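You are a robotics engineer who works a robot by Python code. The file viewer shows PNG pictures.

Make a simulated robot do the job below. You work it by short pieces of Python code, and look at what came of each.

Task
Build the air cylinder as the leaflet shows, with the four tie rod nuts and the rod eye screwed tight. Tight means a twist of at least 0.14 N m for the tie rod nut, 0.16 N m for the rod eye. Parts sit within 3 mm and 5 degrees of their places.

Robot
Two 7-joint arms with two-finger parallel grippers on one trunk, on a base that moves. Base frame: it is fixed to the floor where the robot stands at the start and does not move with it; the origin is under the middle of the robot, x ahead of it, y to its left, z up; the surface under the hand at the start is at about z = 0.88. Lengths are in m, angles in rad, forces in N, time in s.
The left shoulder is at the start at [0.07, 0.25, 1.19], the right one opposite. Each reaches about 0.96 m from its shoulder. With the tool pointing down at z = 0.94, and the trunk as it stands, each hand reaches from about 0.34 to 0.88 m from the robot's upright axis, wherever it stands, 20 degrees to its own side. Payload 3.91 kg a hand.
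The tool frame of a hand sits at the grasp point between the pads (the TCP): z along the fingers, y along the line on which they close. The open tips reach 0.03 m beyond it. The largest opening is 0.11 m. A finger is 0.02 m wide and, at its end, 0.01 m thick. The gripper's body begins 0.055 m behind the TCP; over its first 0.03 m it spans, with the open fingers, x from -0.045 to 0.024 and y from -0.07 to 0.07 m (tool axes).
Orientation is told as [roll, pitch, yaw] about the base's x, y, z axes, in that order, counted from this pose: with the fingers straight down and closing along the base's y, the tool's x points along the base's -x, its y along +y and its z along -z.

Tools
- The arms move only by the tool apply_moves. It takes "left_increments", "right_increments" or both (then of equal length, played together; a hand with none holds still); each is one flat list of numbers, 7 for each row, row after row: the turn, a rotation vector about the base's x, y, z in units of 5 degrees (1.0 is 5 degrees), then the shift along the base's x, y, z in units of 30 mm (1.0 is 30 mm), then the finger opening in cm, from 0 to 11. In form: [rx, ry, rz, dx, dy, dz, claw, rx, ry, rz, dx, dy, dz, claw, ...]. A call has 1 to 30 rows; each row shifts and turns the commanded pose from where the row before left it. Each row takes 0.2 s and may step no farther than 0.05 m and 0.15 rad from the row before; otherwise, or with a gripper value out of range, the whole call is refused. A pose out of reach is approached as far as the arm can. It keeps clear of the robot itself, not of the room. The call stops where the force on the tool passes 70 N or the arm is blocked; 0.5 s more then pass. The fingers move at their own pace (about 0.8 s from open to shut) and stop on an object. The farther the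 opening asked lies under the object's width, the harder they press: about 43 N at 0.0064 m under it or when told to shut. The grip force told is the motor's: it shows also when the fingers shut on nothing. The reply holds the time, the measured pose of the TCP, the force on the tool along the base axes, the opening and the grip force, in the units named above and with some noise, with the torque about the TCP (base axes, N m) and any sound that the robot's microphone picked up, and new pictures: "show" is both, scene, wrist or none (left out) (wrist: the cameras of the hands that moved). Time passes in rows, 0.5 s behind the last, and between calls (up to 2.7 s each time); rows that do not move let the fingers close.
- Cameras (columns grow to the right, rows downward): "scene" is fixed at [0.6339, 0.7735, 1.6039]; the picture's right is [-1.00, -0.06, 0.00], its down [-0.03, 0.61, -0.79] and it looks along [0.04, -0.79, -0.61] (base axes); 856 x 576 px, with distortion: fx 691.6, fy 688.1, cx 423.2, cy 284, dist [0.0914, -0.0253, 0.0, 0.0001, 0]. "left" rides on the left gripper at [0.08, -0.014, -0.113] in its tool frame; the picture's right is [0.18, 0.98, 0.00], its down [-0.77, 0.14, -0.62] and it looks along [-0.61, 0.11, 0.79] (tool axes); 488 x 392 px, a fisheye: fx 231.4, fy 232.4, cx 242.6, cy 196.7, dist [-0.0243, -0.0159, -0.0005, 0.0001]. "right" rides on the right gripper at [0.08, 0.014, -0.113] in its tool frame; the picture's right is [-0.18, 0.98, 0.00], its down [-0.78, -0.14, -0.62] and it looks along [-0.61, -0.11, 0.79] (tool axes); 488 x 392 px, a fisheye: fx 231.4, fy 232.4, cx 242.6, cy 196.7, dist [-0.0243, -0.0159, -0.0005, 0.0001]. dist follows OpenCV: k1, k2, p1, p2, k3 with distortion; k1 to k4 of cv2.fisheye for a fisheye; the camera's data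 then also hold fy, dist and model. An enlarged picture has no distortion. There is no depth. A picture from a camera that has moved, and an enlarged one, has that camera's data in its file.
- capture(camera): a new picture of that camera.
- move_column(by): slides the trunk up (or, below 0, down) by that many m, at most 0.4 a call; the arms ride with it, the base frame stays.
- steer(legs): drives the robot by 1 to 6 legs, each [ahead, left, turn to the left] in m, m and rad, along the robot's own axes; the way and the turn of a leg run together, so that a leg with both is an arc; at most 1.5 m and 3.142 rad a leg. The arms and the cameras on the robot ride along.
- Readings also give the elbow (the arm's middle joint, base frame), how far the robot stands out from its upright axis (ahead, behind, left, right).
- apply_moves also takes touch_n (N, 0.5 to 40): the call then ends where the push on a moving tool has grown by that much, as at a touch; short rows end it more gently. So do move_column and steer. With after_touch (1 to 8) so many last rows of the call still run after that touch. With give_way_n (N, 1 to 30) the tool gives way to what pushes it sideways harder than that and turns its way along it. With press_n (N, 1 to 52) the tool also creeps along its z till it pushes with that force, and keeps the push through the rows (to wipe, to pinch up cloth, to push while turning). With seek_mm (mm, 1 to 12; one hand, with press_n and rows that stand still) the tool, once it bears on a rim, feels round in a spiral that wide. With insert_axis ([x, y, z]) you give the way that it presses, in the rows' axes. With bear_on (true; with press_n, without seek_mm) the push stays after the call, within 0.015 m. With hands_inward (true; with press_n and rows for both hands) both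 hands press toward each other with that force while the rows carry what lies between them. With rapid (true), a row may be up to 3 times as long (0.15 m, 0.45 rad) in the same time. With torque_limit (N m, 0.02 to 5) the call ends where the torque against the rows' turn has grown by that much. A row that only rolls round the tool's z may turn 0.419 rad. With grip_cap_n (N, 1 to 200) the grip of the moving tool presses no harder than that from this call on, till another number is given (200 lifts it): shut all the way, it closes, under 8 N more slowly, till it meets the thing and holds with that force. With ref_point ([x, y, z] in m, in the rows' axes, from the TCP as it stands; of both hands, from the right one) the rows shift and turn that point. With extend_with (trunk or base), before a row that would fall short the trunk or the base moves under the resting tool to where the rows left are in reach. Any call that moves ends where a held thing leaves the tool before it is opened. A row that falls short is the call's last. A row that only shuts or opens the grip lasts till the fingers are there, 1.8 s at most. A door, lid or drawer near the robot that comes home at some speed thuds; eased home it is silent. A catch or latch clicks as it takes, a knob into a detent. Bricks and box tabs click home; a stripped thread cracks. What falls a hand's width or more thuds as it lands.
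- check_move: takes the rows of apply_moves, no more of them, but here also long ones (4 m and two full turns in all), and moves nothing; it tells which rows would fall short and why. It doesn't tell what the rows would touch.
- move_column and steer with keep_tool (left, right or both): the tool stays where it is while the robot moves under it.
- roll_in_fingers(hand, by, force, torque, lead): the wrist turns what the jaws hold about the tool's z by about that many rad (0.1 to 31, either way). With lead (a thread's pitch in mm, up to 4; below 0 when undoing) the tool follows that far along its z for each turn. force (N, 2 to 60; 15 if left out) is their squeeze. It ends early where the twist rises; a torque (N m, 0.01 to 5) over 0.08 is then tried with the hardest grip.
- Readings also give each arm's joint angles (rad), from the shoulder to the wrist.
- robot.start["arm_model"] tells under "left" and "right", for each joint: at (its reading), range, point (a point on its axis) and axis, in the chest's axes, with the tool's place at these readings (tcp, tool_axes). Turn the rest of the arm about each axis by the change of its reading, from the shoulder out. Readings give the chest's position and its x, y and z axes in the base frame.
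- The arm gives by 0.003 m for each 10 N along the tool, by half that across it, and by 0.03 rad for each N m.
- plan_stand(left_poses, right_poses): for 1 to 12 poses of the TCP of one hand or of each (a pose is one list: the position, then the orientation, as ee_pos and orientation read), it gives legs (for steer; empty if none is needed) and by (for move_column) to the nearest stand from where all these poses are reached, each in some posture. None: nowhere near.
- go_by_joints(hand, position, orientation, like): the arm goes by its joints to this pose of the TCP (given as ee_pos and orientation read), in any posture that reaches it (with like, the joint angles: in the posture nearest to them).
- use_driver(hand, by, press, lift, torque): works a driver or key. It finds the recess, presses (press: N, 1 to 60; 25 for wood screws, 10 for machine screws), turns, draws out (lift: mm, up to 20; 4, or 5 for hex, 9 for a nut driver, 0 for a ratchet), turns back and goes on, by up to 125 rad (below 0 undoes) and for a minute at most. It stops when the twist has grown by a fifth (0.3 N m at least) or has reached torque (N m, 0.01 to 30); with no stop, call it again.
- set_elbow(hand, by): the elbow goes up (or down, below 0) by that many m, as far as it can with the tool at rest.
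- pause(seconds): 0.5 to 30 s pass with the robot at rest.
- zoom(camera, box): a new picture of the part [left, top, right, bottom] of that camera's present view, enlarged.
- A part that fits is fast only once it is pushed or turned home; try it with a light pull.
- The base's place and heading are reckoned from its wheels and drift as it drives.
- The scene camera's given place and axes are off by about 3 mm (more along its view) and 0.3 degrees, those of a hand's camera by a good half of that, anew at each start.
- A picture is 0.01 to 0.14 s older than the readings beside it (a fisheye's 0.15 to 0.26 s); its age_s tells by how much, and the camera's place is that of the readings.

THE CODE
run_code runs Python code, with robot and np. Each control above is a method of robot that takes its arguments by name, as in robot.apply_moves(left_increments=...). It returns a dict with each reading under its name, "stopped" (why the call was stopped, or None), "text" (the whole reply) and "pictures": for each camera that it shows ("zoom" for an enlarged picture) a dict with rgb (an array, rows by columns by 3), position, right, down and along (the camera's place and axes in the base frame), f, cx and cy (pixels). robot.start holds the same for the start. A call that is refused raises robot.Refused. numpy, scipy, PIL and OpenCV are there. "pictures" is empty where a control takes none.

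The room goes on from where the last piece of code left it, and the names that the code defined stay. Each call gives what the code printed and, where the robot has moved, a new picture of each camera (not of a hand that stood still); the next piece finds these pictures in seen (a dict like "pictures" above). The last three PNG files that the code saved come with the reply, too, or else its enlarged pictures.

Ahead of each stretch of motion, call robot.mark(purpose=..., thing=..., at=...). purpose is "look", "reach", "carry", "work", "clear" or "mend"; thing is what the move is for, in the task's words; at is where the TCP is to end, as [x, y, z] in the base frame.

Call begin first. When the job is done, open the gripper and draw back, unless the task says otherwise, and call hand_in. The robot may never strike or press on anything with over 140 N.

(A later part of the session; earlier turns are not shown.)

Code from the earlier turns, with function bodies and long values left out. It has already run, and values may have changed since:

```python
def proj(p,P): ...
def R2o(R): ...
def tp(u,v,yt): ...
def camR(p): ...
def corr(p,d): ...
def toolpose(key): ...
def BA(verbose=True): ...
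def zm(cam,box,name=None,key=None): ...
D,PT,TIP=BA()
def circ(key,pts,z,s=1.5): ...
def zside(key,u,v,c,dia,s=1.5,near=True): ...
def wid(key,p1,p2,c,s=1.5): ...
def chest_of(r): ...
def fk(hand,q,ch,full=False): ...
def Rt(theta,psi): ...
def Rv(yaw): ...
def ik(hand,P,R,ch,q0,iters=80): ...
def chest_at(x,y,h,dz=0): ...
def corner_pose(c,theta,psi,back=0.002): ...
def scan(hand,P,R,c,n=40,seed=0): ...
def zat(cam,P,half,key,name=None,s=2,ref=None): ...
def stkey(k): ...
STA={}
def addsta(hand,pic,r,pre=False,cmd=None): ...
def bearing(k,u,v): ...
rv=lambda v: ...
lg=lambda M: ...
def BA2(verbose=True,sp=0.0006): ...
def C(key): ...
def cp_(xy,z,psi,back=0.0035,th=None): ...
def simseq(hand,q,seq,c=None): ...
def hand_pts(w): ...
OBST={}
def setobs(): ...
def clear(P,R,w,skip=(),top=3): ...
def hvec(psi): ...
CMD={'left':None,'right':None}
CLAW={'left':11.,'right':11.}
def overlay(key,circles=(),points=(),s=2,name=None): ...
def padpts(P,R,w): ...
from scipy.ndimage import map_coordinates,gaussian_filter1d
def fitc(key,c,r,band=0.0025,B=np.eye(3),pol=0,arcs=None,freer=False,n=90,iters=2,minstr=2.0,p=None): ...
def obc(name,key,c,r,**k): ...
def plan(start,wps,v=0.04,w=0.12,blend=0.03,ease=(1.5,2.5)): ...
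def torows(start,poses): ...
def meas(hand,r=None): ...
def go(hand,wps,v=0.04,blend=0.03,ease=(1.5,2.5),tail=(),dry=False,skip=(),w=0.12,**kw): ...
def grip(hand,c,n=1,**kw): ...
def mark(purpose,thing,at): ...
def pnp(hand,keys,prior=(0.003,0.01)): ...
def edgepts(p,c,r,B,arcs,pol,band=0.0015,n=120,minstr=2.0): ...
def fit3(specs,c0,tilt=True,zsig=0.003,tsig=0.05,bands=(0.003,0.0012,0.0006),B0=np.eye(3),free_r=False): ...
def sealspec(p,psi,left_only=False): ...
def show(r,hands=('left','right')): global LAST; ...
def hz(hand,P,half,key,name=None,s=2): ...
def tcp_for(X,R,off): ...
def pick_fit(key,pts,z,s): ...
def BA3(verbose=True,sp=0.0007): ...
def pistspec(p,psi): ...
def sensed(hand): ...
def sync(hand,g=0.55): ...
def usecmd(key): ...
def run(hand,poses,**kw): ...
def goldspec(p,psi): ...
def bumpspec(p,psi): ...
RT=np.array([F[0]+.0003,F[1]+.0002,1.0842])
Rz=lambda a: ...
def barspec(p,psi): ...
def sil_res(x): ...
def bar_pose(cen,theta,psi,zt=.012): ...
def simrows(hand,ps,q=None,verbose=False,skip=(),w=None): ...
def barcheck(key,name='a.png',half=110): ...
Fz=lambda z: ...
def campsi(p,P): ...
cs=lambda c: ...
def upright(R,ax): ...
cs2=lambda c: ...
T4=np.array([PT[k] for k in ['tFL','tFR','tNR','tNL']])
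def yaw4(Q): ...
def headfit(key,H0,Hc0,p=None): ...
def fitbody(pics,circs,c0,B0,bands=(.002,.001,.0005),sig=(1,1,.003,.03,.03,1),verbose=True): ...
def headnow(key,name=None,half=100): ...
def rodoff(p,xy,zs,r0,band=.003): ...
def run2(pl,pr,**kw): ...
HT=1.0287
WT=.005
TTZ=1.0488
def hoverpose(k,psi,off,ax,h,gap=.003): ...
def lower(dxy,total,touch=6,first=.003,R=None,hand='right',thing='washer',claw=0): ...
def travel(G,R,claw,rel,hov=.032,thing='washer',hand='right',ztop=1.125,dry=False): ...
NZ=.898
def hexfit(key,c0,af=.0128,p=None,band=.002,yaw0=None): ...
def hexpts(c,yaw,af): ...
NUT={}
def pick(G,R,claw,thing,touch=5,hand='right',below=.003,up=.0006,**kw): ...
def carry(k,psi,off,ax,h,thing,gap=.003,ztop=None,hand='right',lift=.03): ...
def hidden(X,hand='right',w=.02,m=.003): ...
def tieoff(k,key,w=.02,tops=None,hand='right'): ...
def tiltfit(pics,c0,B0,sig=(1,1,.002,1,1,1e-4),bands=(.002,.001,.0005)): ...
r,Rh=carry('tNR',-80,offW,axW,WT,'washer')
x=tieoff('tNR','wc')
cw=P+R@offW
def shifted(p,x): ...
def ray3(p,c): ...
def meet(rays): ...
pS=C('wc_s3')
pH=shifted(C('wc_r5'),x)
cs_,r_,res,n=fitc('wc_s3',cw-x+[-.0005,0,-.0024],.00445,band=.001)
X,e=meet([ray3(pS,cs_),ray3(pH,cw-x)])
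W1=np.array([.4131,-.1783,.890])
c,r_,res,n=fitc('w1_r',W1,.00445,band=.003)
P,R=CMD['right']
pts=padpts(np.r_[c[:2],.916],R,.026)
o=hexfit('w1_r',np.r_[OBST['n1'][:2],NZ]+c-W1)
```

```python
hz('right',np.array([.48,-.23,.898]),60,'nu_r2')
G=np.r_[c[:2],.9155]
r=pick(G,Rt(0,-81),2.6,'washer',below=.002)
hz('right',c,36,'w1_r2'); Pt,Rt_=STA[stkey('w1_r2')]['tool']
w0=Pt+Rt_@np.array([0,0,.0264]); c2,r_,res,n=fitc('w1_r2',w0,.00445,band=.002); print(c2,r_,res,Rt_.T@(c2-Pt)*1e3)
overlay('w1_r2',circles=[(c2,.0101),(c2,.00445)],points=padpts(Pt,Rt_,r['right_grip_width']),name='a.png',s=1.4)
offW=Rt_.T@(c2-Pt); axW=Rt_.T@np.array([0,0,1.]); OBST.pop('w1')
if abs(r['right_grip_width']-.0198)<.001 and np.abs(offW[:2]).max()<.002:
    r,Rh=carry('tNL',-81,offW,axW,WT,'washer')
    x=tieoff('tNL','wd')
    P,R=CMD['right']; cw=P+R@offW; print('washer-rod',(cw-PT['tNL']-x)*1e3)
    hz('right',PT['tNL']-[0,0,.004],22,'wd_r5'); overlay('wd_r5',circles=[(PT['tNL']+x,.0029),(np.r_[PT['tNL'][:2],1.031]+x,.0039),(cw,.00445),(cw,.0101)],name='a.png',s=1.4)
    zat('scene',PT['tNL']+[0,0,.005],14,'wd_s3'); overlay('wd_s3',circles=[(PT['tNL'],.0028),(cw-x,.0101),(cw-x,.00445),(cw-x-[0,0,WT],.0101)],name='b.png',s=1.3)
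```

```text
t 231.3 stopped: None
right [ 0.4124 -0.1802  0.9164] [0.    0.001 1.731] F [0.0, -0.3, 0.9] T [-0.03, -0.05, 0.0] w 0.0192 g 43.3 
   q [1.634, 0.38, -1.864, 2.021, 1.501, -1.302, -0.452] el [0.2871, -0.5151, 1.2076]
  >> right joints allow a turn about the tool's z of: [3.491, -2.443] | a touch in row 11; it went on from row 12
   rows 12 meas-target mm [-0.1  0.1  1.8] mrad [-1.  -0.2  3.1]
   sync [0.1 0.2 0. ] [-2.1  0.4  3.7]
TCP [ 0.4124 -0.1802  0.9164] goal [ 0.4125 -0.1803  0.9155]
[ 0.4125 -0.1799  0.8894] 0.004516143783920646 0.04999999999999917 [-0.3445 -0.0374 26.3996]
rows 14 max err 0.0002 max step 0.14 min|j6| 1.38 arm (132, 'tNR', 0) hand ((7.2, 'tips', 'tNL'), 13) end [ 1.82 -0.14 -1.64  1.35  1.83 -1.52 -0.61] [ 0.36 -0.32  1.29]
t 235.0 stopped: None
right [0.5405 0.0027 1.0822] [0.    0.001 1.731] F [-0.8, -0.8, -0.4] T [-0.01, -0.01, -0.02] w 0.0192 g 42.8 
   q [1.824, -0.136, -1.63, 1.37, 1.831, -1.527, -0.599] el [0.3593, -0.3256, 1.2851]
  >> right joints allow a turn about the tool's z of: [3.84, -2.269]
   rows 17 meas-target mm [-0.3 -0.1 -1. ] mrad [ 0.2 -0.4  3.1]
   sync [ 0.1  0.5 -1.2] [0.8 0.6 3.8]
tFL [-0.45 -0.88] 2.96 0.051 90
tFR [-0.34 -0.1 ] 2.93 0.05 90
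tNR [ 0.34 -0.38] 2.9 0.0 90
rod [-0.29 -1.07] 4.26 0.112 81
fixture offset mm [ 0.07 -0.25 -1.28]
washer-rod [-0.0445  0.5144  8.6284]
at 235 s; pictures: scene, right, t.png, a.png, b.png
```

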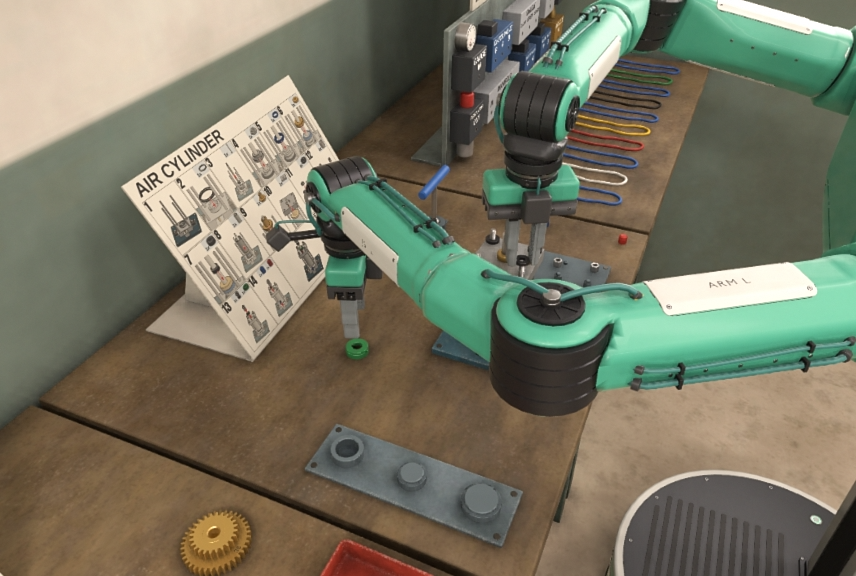

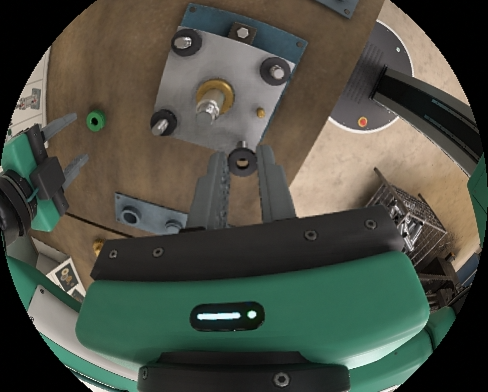

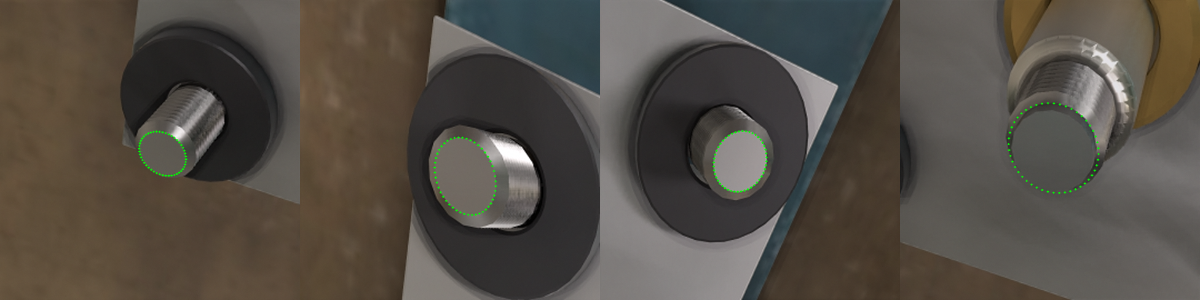

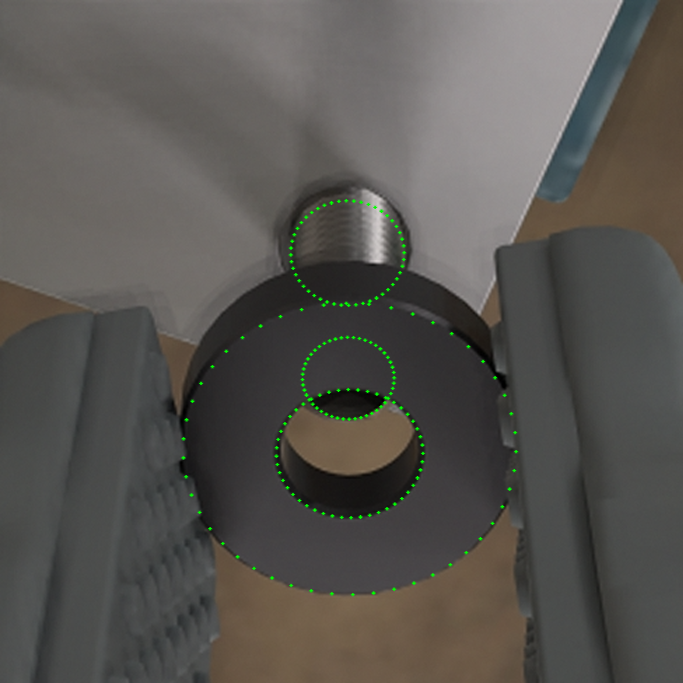

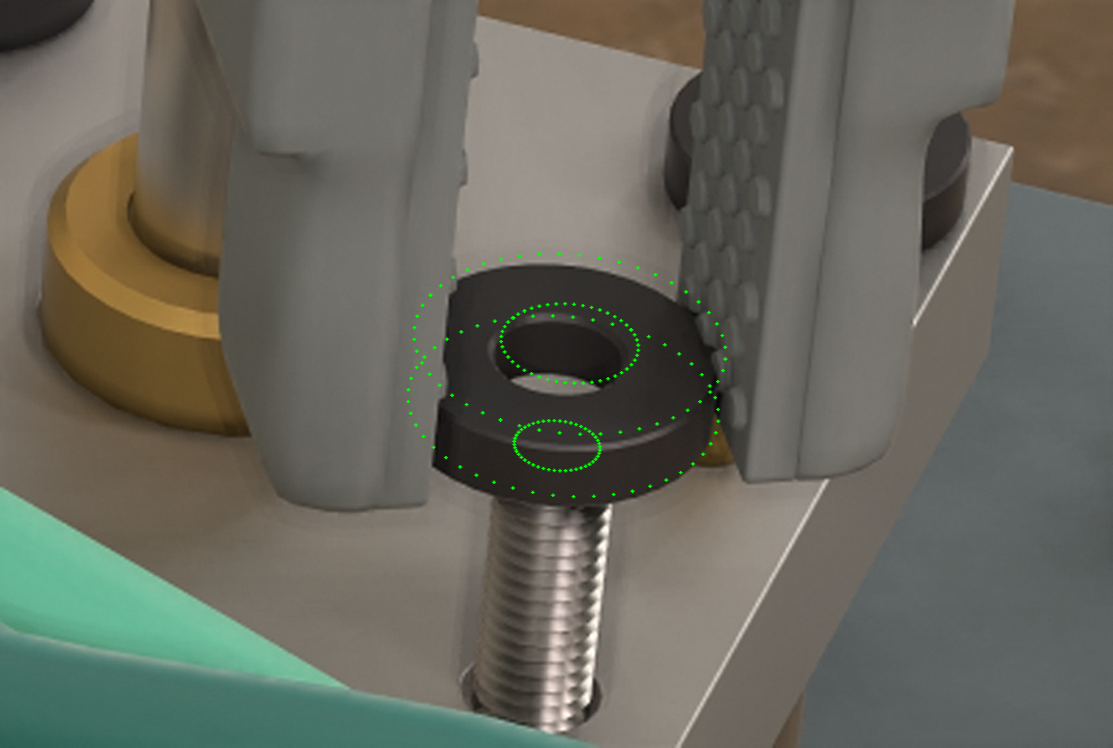

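```python
pS=C('wd_s3'); pH=shifted(C('wd_r5'),x)
ro=rodoff(pS,PT['tNL'],np.linspace(1.033,1.04,10),.0039); print(ro)
cs_,r_,res,n=fitc('wd_s3',cw-x+[.0007,0,-.001],.00445,band=.0008); print(cs_,r_,res)
X,e=meet([ray3(pS,cs_-np.r_[ro[2]*ro[0]*1e-3,0]),ray3(pH,cw-x)]); print('washer-rod',(X-PT['tNL'])*1e3,e)
d=-(X-PT['tNL'])[:2]
if np.abs(d).max()<.002:
    r=lower(d,X[2]-WT-HT,first=X[2]-WT-TTZ,R=Rh)
    hz('right',Fz(1.035),110,'wd_r6','a.png',2)
```

```text
(np.float64(0.04), np.float64(7.8), array([-0.99,  0.13]))
[0.5414 0.004  1.0564] 0.004130014044352908 0.028065491792268495
washer-rod [0.3323 0.9855 7.737 ] [0.37, 0.37]
t 237.3 stopped: None
right [0.5409 0.0026 1.0596] [0.    0.001 1.731] F [-0.5, 1.1, 5.2] T [0.03, 0.06, -0.03] w 0.0192 g 43.2 
   q [1.791, -0.133, -1.651, 1.386, 1.801, -1.503, -0.588] el [0.363, -0.3251, 1.2722]
  >> right joints allow a turn about the tool's z of: [3.84, -2.269]
   rows 10 meas-target mm [0.4 0.5 2.3] mrad [ 0.2 -0.4  3.1]
down [  0.   -0.5 -23. ] expected 22.847631577056493
at 237 s; pictures: scene, right, a.png
```

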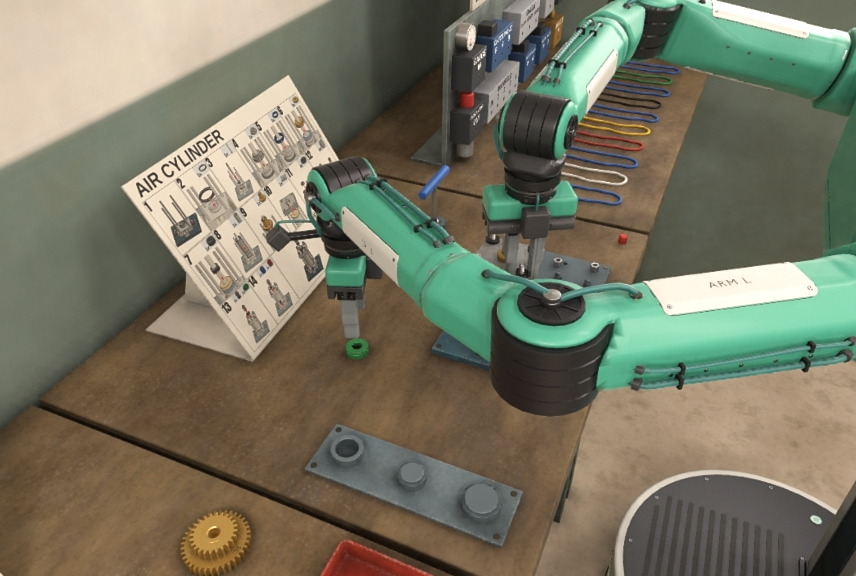

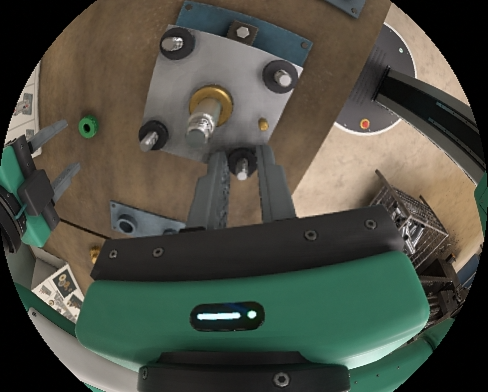

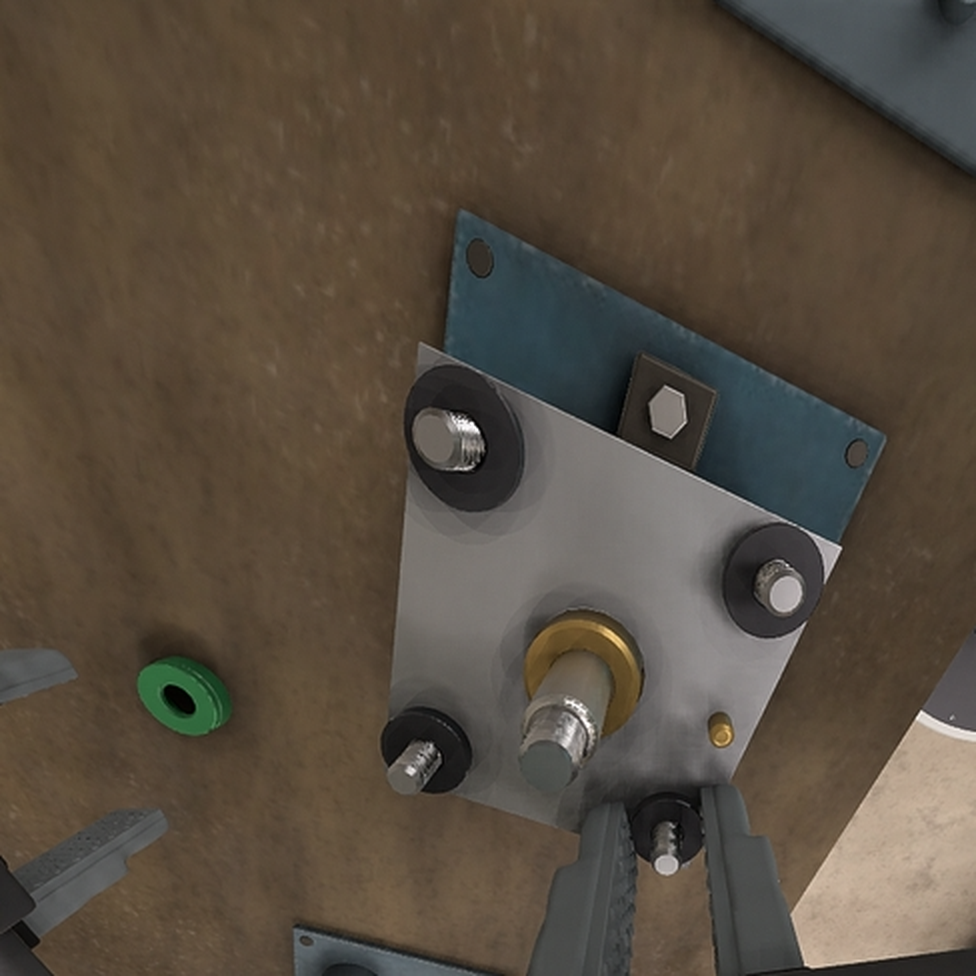

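```python
def pitch(key,xy,r0,z0,z1):
    p=C(key); d=np.r_[p['position'][:2]-np.array(xy[:2]),0]; d/=np.linalg.norm(d); l=np.array([d[1],-d[0],0]); out=[]
    zs=np.arange(z0,z1,.00004); im=p['rgb'].astype(float).mean(2); ps_=np.arange(.0008,.0022,.000005); tot=0; ph=[]
    for a_ in np.radians([-30,-15,0,15,30]):
        X=np.r_[xy[:2],0]+r0*(np.cos(a_)*d+np.sin(a_)*l); q=proj(p,X+np.outer(zs,[0,0,1])); v=map_coordinates(im,[q[:,1],q[:,0]],order=1); v=(v-gaussian_filter1d(v,25))*np.hanning(len(v))
        Fq=np.exp(-2j*np.pi*np.outer(1/ps_,zs))@v; tot=tot+np.abs(Fq); ph.append(Fq)
    j=tot.argmax(); return ps_[j]*1e3,np.round(np.degrees(np.unwrap([np.angle(f[j]) for f in ph])))
print(pitch('wc_s3',PT['tNR'],.0039,1.031,1.0435),pitch('wd_s3',PT['tNL'],.0039,1.031,1.0435),pitch('wa_s3',PT['tFR'],.0039,1.031,1.046))
print(pitch('bl_s4',RT,.005,1.0705,1.081),pitch('bu_r8',RT,.005,1.0705,1.081))
for k in ['n2','n3','n4']:
    o=hexfit('nu_r2',np.r_[OBST[k][:2],NZ]); print(k,o); NUT[k]=o
zat('scene',np.r_[NUT['n1'][0][:2],.892],10,'n1_s'); c=np.array([.3913,-.2066,NZ])
overlay('n1_s',points=hexpts(c,8.5,.013)+hexpts(c-[0,0,.0123],8.5,.013),name='a.png',s=1.3)
overlay('nu_r2',points=sum([hexpts(*NUT[k][:3]) for k in ['n2','n3','n4']],[]),name='b.png',s=2)
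```

```text
(np.float64(1.2450000000000012), array([ 90.,  23.,  28.,  95., 106.])) (np.float64(1.240000000000001), array([ -7., -87., -60., -10., -18.])) (np.float64(1.2450000000000012), array([ 60.,  43.,  47., 100.,  93.]))
(np.float64(1.4900000000000018), array([-19.,  -6.,  -2.,  15.,  50.])) (np.float64(1.5000000000000018), array([ 21., 163., 196., 231., 276.]))
n2 (array([ 0.4509, -0.2205,  0.898 ]), np.float64(10.982116789208863), np.float64(0.012676416859322718), np.float64(0.9638619736592878))
n3 (array([ 0.482 , -0.2445,  0.898 ]), np.float64(8.237181007369447), np.float64(0.01275903018586768), np.float64(0.9660129063374069))
n4 (array([ 0.5019, -0.2254,  0.898 ]), np.float64(27.08123360947113), np.float64(0.012812668169869739), np.float64(0.965490975567063))
at 237 s; pictures: a.png, b.png
```

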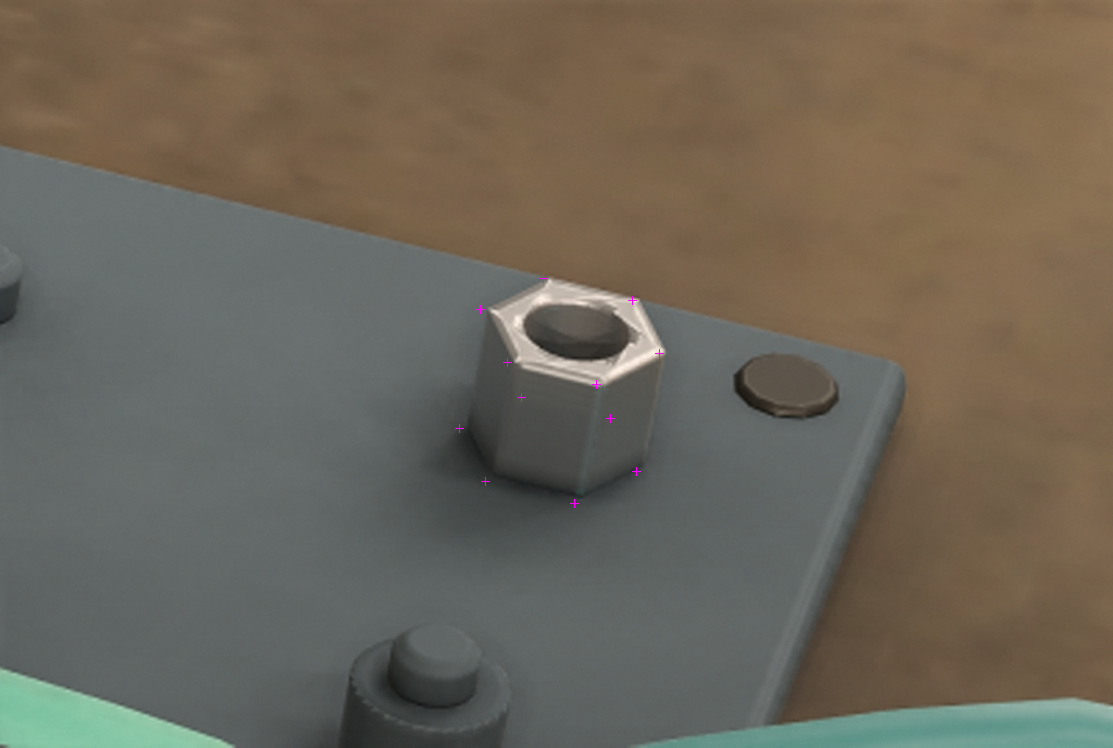

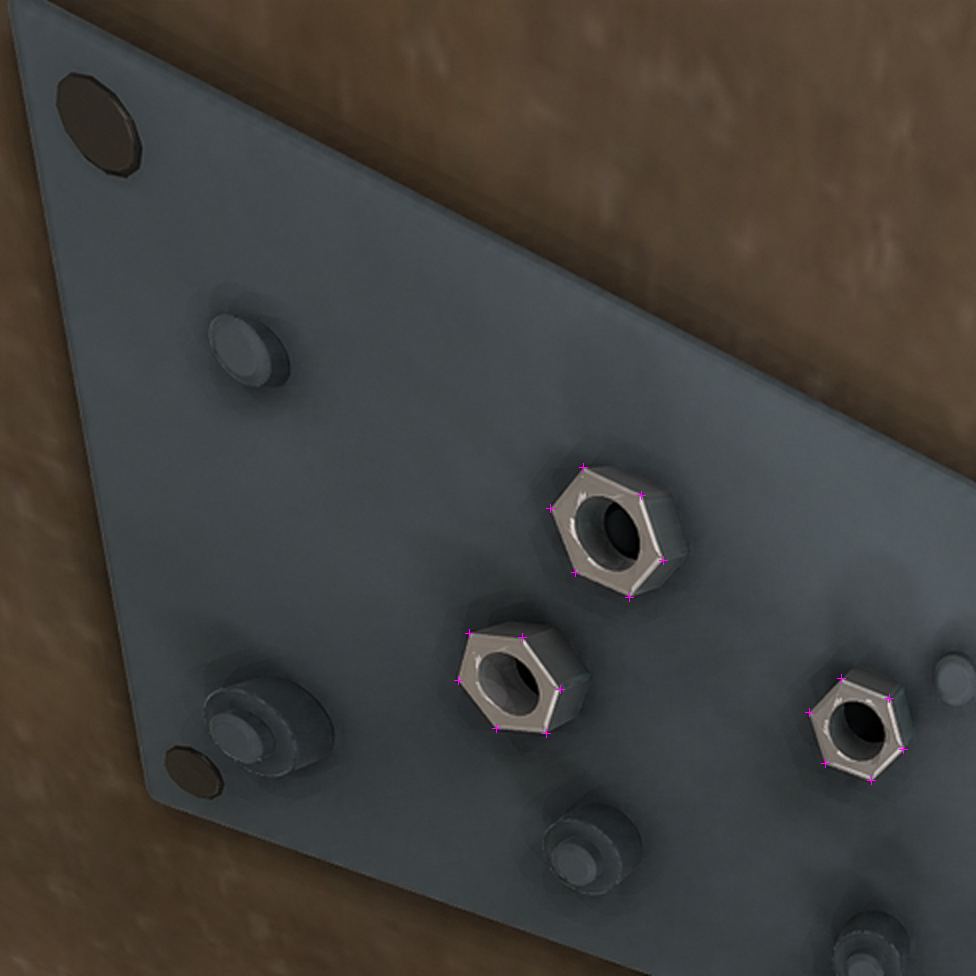

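```python
NH=.0114; NZ=.8971
for k,t in zip(['tFL','tFR','tNR','tNL'],T4): OBST['wa'+k]=(t[0],t[1],.0103,1.034)
N1=np.array([.3909,-.2072,NZ])
CMD['right']=(CMD['right'][0]+[0,0,.001],CMD['right'][1])
pr=travel(np.r_[N1[:2],.920],Rt(0,-81.5),2.4,2.7,hov=.028,ztop=1.105,dry=True)
P,R=CMD['left']; LW=(np.array([.785,.135,.962]),Rt(15,0))
pl=plan((P,R,CLAW['left']),[(*LW,5.4,.015)],ease=(2,3)); simrows('left',pl)
mark('reach','tie rod nut',np.r_[N1[:2],.920])
r=run2(pl,pr)
hz('right',N1,26,'n1_r'); o=hexfit('n1_r',N1); print(o,(o[0]-N1)*1e3)
overlay('n1_r',points=hexpts(*o[:3]),circles=[(o[0],.004)],name='a.png',s=1.5)
```

```text
rows 12 max err 0.0002 max step 0.13 min|j6| 1.35 arm (156, 'headon', 11) hand ((13.8, 'tips', 'rod'), 0) end [ 1.66  0.48 -1.82  2.1   1.54 -1.35 -0.47] [ 0.26 -0.54  1.22]
rows 11 max err 0.0001 max step 0.04 min|j6| 1.33 arm (134, 'tFL', 0) hand ((35.2, 'tips', 'cup'), 10) end [ 1.52  0.95 -1.61  1.51  1.33 -1.33 -2.19] [0.5  0.42 1.18]
t 241.2 stopped: None
left [0.785  0.1357 0.9606] [-0.009  0.256  3.138] F [0.0, -0.7, 0.5] T [0.0, 0.02, -0.03] w 0.0537 g 0.1 
   q [1.524, 0.96, -1.606, 1.529, 1.328, -1.349, -2.182] el [0.4945, 0.4195, 1.1737]
right [ 0.3918 -0.2072  0.9477] [ 0.003 -0.002  1.72 ] F [0.6, 0.5, 0.6] T [0.0, -0.03, 0.01] w 0.0241 g 0.0 
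   q [1.662, 0.485, -1.806, 2.107, 1.541, -1.363, -0.463] el [0.2578, -0.5459, 1.216]
  >> left joints allow a turn about the tool's z of: [0.698, -5.236] | right joints allow a turn about the tool's z of: [3.491, -2.443]
   sync left [ 0.2  0.2 -1.2] [ 8.5  5.3 -0.8]
   sync right [ 1.4  0.9 -0.3] [ 0.5  4.4 -0.3]
(array([ 0.3897, -0.2085,  0.8971]), np.float64(8.916013723140832), np.float64(0.012491189324565152), np.float64(0.9037955954609598)) [-1.1995 -1.2821  0.    ]
at 241 s; pictures: scene, right, left, a.png
```

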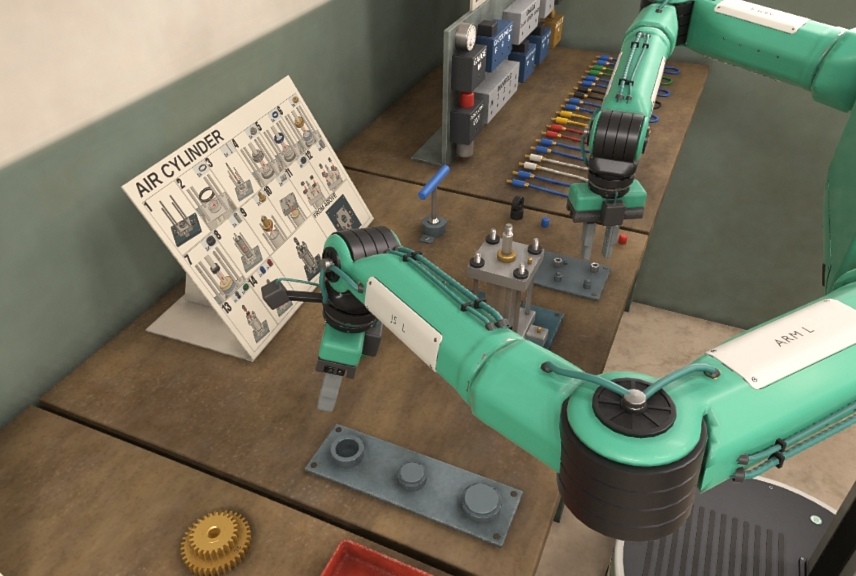

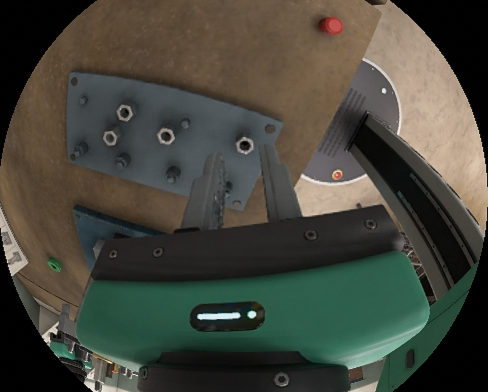

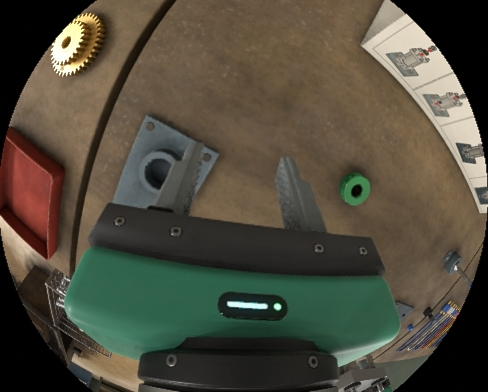

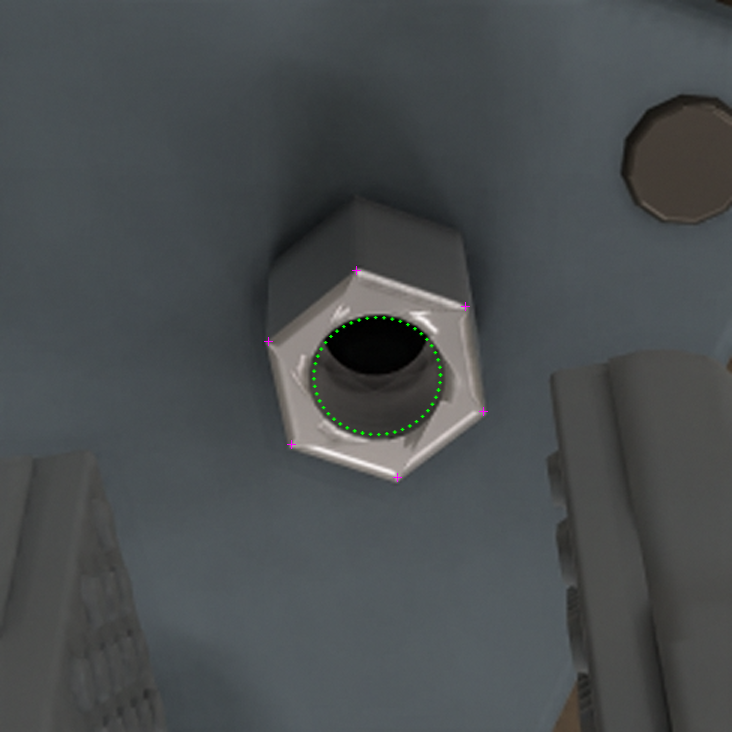

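```python
def picknut(c,yaw,psi0,key,ztip=.8892,claw=2.0):
    psi=psi0+((yaw-90-psi0+30)%60-30); R=Rt(0,psi); G=np.r_[c[:2],ztip+.03]; mark('reach','tie rod nut',G)
    ps=plan((*CMD['right'],claw),[(G+[0,0,.014],R,claw,.012),(G,R,claw,.007)],ease=(1,2.5))+[(G,R,0),(G,R,0)]
    r=run('right',ps,grip_cap_n=200)
    hz('right',c,24,key); Pt,Rt_=STA[stkey(key)]['tool']
    o=hexfit(key,np.r_[Pt[:2],NZ],yaw0=(psi+90)%60); off=Rt_.T@(o[0]-Pt); print('psi',psi,'in hand',np.round(off*1e3,2),o[1:])
    overlay(key,points=hexpts(*o[:3]),circles=[(o[0],.0042)],name='a.png',s=1.3)
    return r,psi,off,Rt_.T@np.array([0,0,1.])
r,psi,offN,axN=picknut(o[0],o[1],-81.5,'n1_r2')
Pt,Rt_=CMD['right']; cN=Pt+Rt_@offN
zat('scene',cN,12,'n1_s2'); overlay('n1_s2',points=hexpts(cN,psi+90,.0125)+list(padpts(Pt,Rt_,r['right_grip_width'])),name='b.png',s=1.2)
```

```text
t 243.1 stopped: None
right [ 0.3884 -0.2081  0.9196] [-0.002  0.     1.728] F [1.0, -0.4, 0.0] T [0.03, -0.02, -0.03] w 0.012 g 43.4 
   q [1.616, 0.485, -1.841, 2.107, 1.47, -1.335, -0.459] el [0.2591, -0.545, 1.1977]
  >> right joints allow a turn about the tool's z of: [3.491, -2.443]
   rows 7 meas-target mm [-1.3  0.4  0.4] mrad [ 0.3 -2.   1.6]
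   sync [-1.3  1.1  0.3] [-0.7 -0.8  1. ]
psi -81.08398627685916 in hand [ 0.1   0.54 22.25] (np.float64(9.479837385772326), np.float64(0.012829864139383595), np.float64(0.5316887039974214))
at 243 s; pictures: scene, right, a.png, b.png
```

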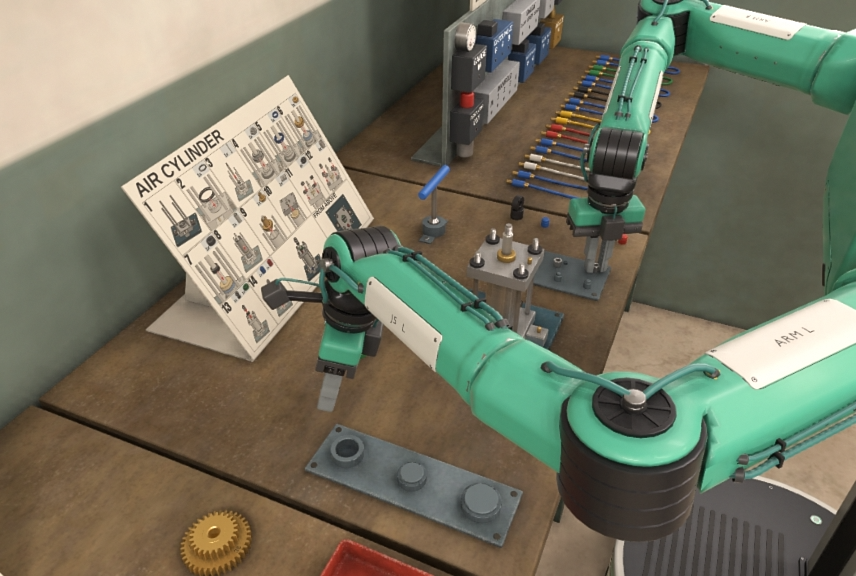

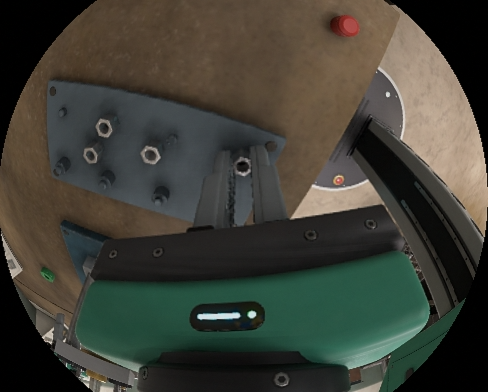

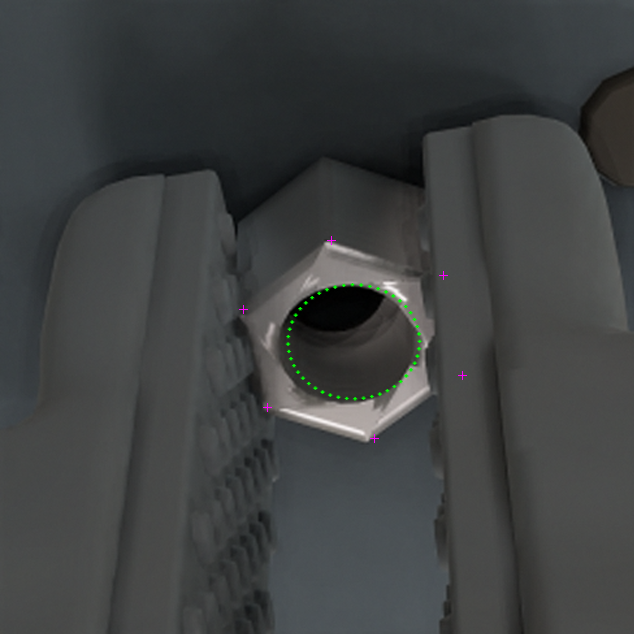

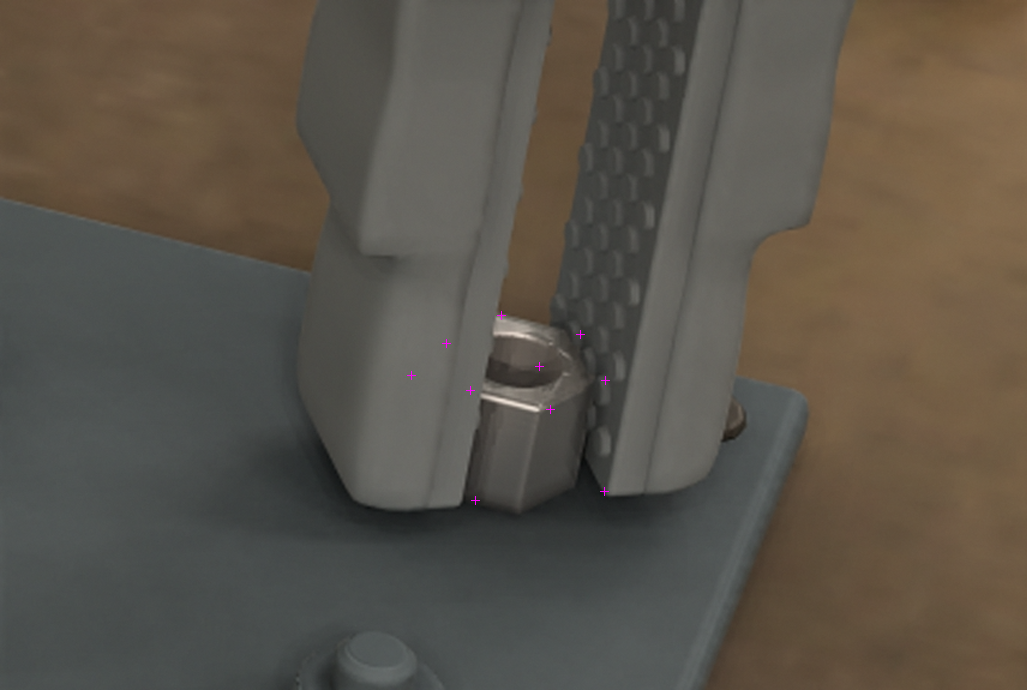

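```python
def nutinhand(key,ztool=None):
    Pt,Rt_=STA[stkey(key)]['tool']; c0=np.r_[Pt[:2],NZ] if ztool is None else Pt+Rt_@np.array([0,0,ztool])
    c,r_,res,n=fitc(key,c0,.0043,band=.0015,pol=1); off=Rt_.T@(c-Pt); print('hole in hand',np.round(off*1e3,2),round(r_*1e3,2),round(res,3),n); return off
offN=nutinhand('n1_r2'); OBST.pop('n1')
def nuthover(k,key):
    x=tieoff(k,key,w=.012); P,R=CMD['right']; cw=P+R@offN; print('nut-rod (hand cam)',np.round((cw-PT[k]-x)*1e3,2))
    hz('right',PT[k]+[0,0,.002],22,key+'_r'); overlay(key+'_r',circles=[(PT[k]+x,.0029),(np.r_[PT[k][:2],1.0337]+x,.0042),(cw,.0043)],points=hexpts(cw-[0,0,NH],psi+90,.013),name='a.png',s=1.4)
    zat('scene',PT[k]+[0,0,.005],14,key+'_s'); overlay(key+'_s',circles=[(PT[k],.0028),(cw-x,.0043)],points=hexpts(cw-x,psi+90,.0125)+hexpts(cw-x-[0,0,NH],psi+90,.013),name='b.png',s=1.3)
    return x,cw
r,Rh=carry('tNR',psi,offN,axN,NH,'tie rod nut',gap=.0025)
x,cw=nuthover('tNR','na')
```

```text
hole in hand [-0.01  0.01 22.25] 4.3 0.1 90
rows 13 max err 0.0002 max step 0.16 min|j6| 1.41 arm (140, 'rod', 12) hand ((8.2, 'tips', 'tNR'), 12) end [ 1.81  0.02 -1.63  1.53  1.81 -1.53 -0.58] [ 0.35 -0.38  1.29]
t 246.7 stopped: None
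right [ 0.5156 -0.0559  1.0834] [-0.001  0.     1.728] F [-0.4, -0.3, -0.2] T [0.02, 0.0, 0.0] w 0.012 g 42.8 
   q [1.815, 0.03, -1.62, 1.559, 1.812, -1.531, -0.569] el [0.3432, -0.3873, 1.2871]
  >> right joints allow a turn about the tool's z of: [4.014, -2.443]
   rows 16 meas-target mm [-1.8  0.2 -1.6] mrad [ 0.5 -0.6  1.6]
   sync [-1.7  0.4 -1.5] [-0.7  0.7  0.8]
tFL [-1.02 -0.97] 2.82 0.1 86
tFR [-0.88 -0.45] 3.03 0.05 89
rod [-1.07 -1.29] 3.89 0.023 90
fixture offset mm [-0.51 -0.22 -1.  ]
nut-rod (hand cam) [-0.42  0.41 14.06]
at 247 s; pictures: scene, right, t.png, a.png, b.png
```

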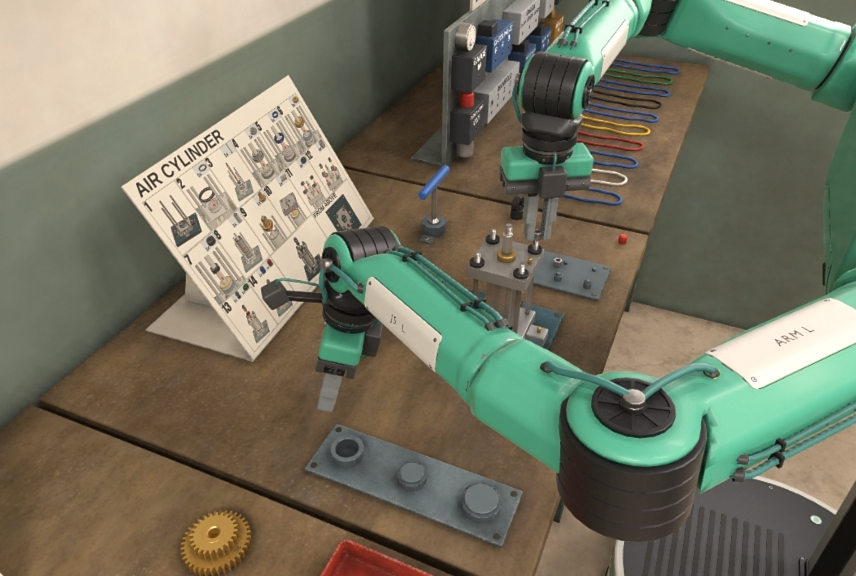

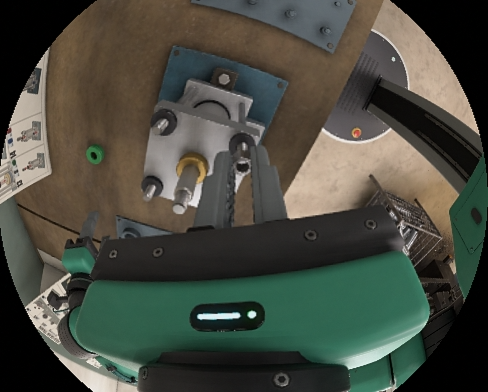

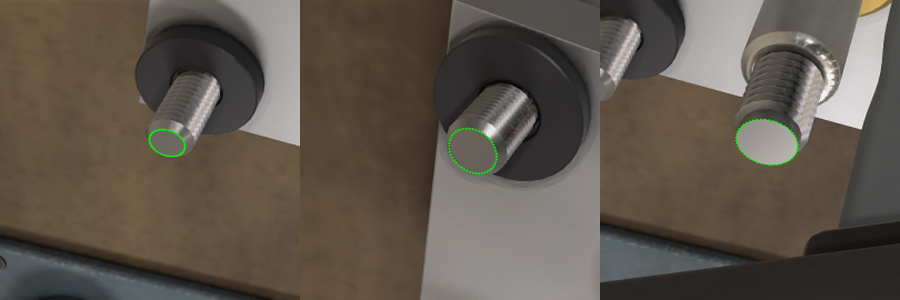

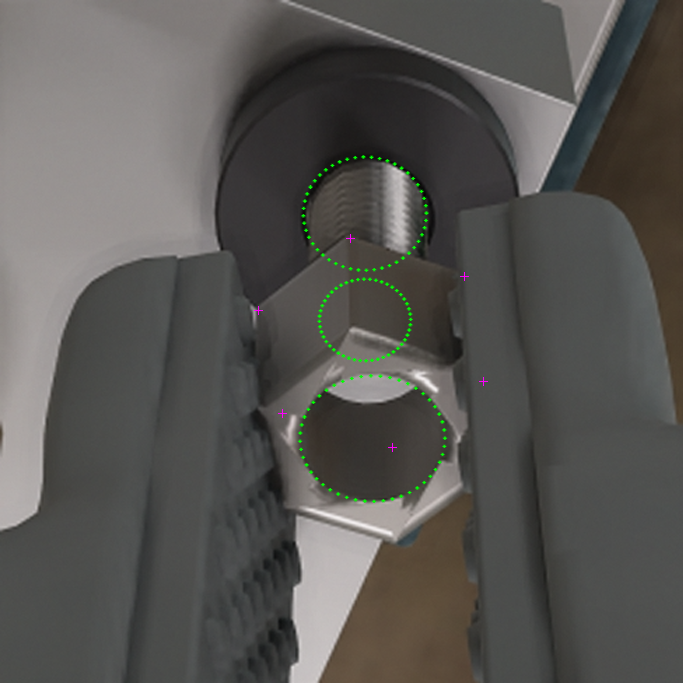

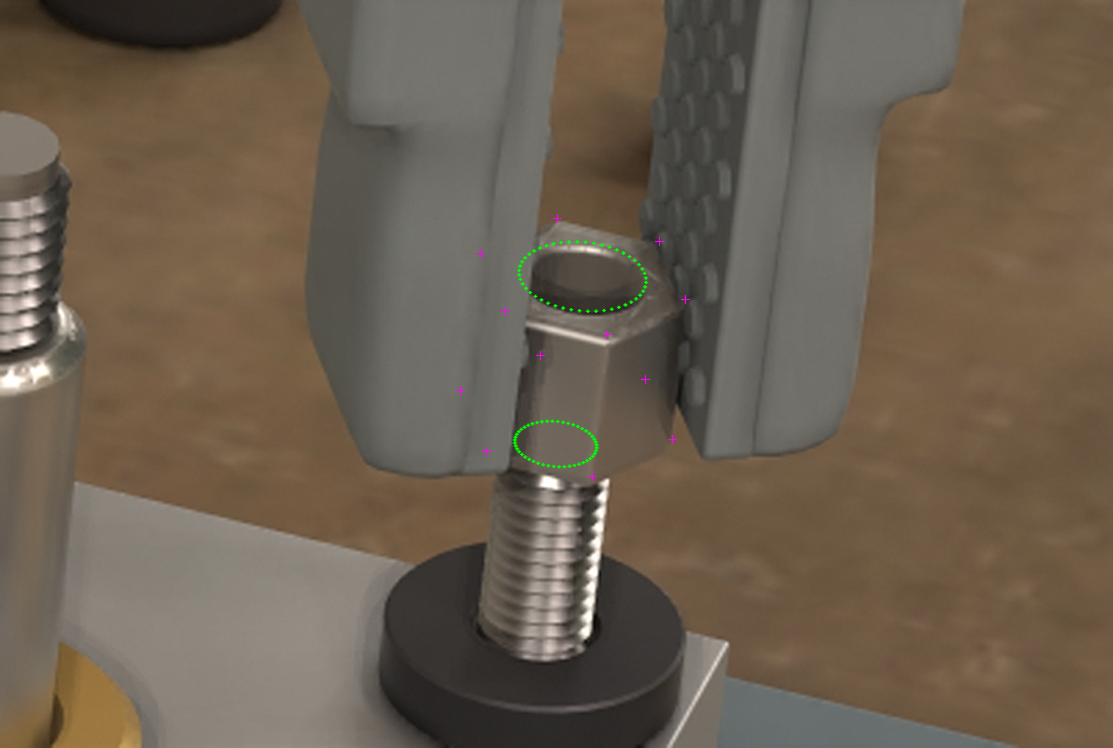

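```python
def settle(dxy,R,depth=.009,touch=4,thing='tie rod nut',hand='right'):
    P,_=CMD[hand]; P0=P.copy(); mark('carry',thing,P+np.r_[dxy,-.004])
    dz=np.r_[.0003,np.arange(.0015,depth,.0015)]
    r=run(hand,[(P+np.r_[dxy,-d],R,0) for d in dz],touch_n=touch); print('down',np.round((meas(hand)[0]-P0)*1e3,1)); return r
r=settle([.0004,-.0006],Rh)
def nutview(k,key,ztop,name='b.png',s=1.2):
    zat('scene',PT[k]+[0,0,0],14,key); overlay(key,circles=[(np.r_[PT[k][:2],ztop],.0043)],name=name,s=s)
nutview('tNR','na_s2',TTZ+NH)
```

```text
t 248.5 stopped: None
right [ 0.5168 -0.0572  1.0779] [-0.002  0.     1.728] F [0.8, 1.7, -0.3] T [0.07, 0.0, 0.05] w 0.012 g 42.6 
   q [1.805, 0.031, -1.627, 1.564, 1.801, -1.524, -0.567] el [0.3441, -0.3877, 1.2824]
  >> right joints allow a turn about the tool's z of: [4.014, -2.443]
   rows 6 meas-target mm [-0.1 -0.7  1.3] mrad [ 0.7 -1.6  1.6]
   sync [-0.1 -0.3  1.1] [ 0.8 -0.4  0.8]
down [ 0.3 -1.3 -6.2]
at 248 s; pictures: scene, right, b.png
```

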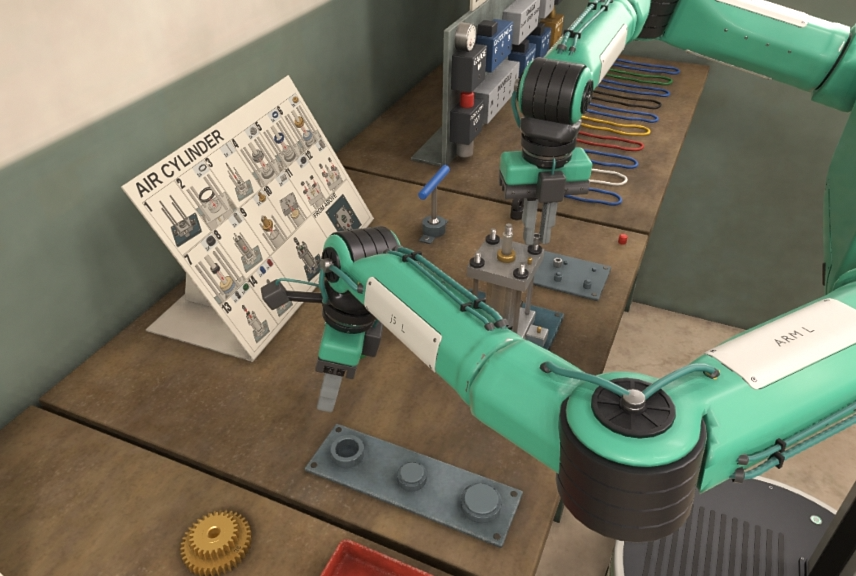

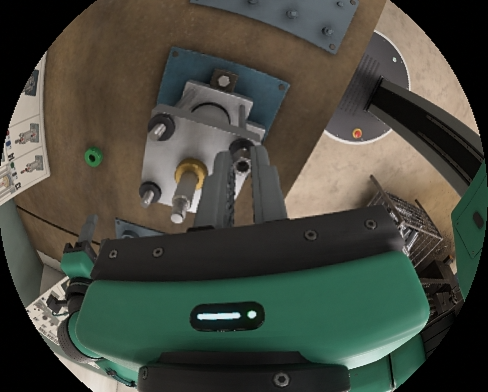

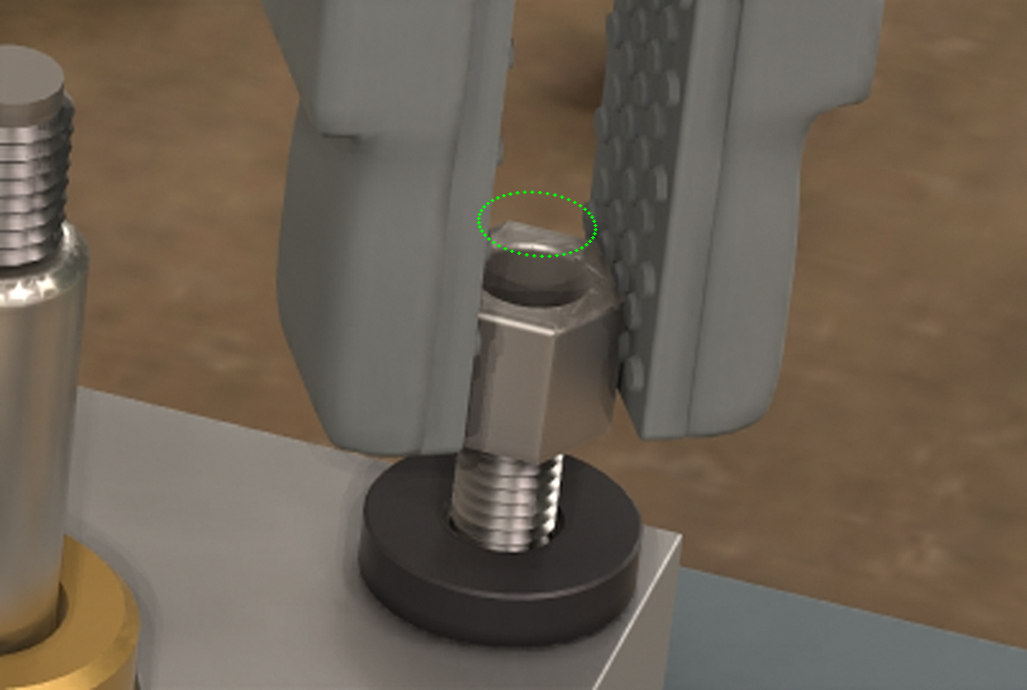

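```python
r=settle([0,0],Rh,depth=.012)
nutview('tNR','na_s3',TTZ+NH)
```

```text
t 250.0 stopped: stopped in row 5 (right hand): the force on the tool changed by as much as was asked; the commanded pose now lies on the row's line, as far along as the tool got
right [ 0.5166 -0.058   1.0729] [-0.002 -0.002  1.728] F [2.0, 1.7, -0.1] T [0.05, 0.02, 0.0] w 0.012 g 43.2 
   q [1.798, 0.031, -1.628, 1.566, 1.794, -1.518, -0.565] el [0.3438, -0.3897, 1.2798]
  >> right joints allow a turn about the tool's z of: [4.014, -2.443]
   rows 8 meas-target mm [-0.3 -1.4  6.1] mrad [ 2.7 -1.2  1.6]
   sync [ 0.1 -0.8 -0.8] [1.4 0.1 0.9]
down [-0.3 -1.4 -4.4]
at 250 s; pictures: scene, right, b.png
```

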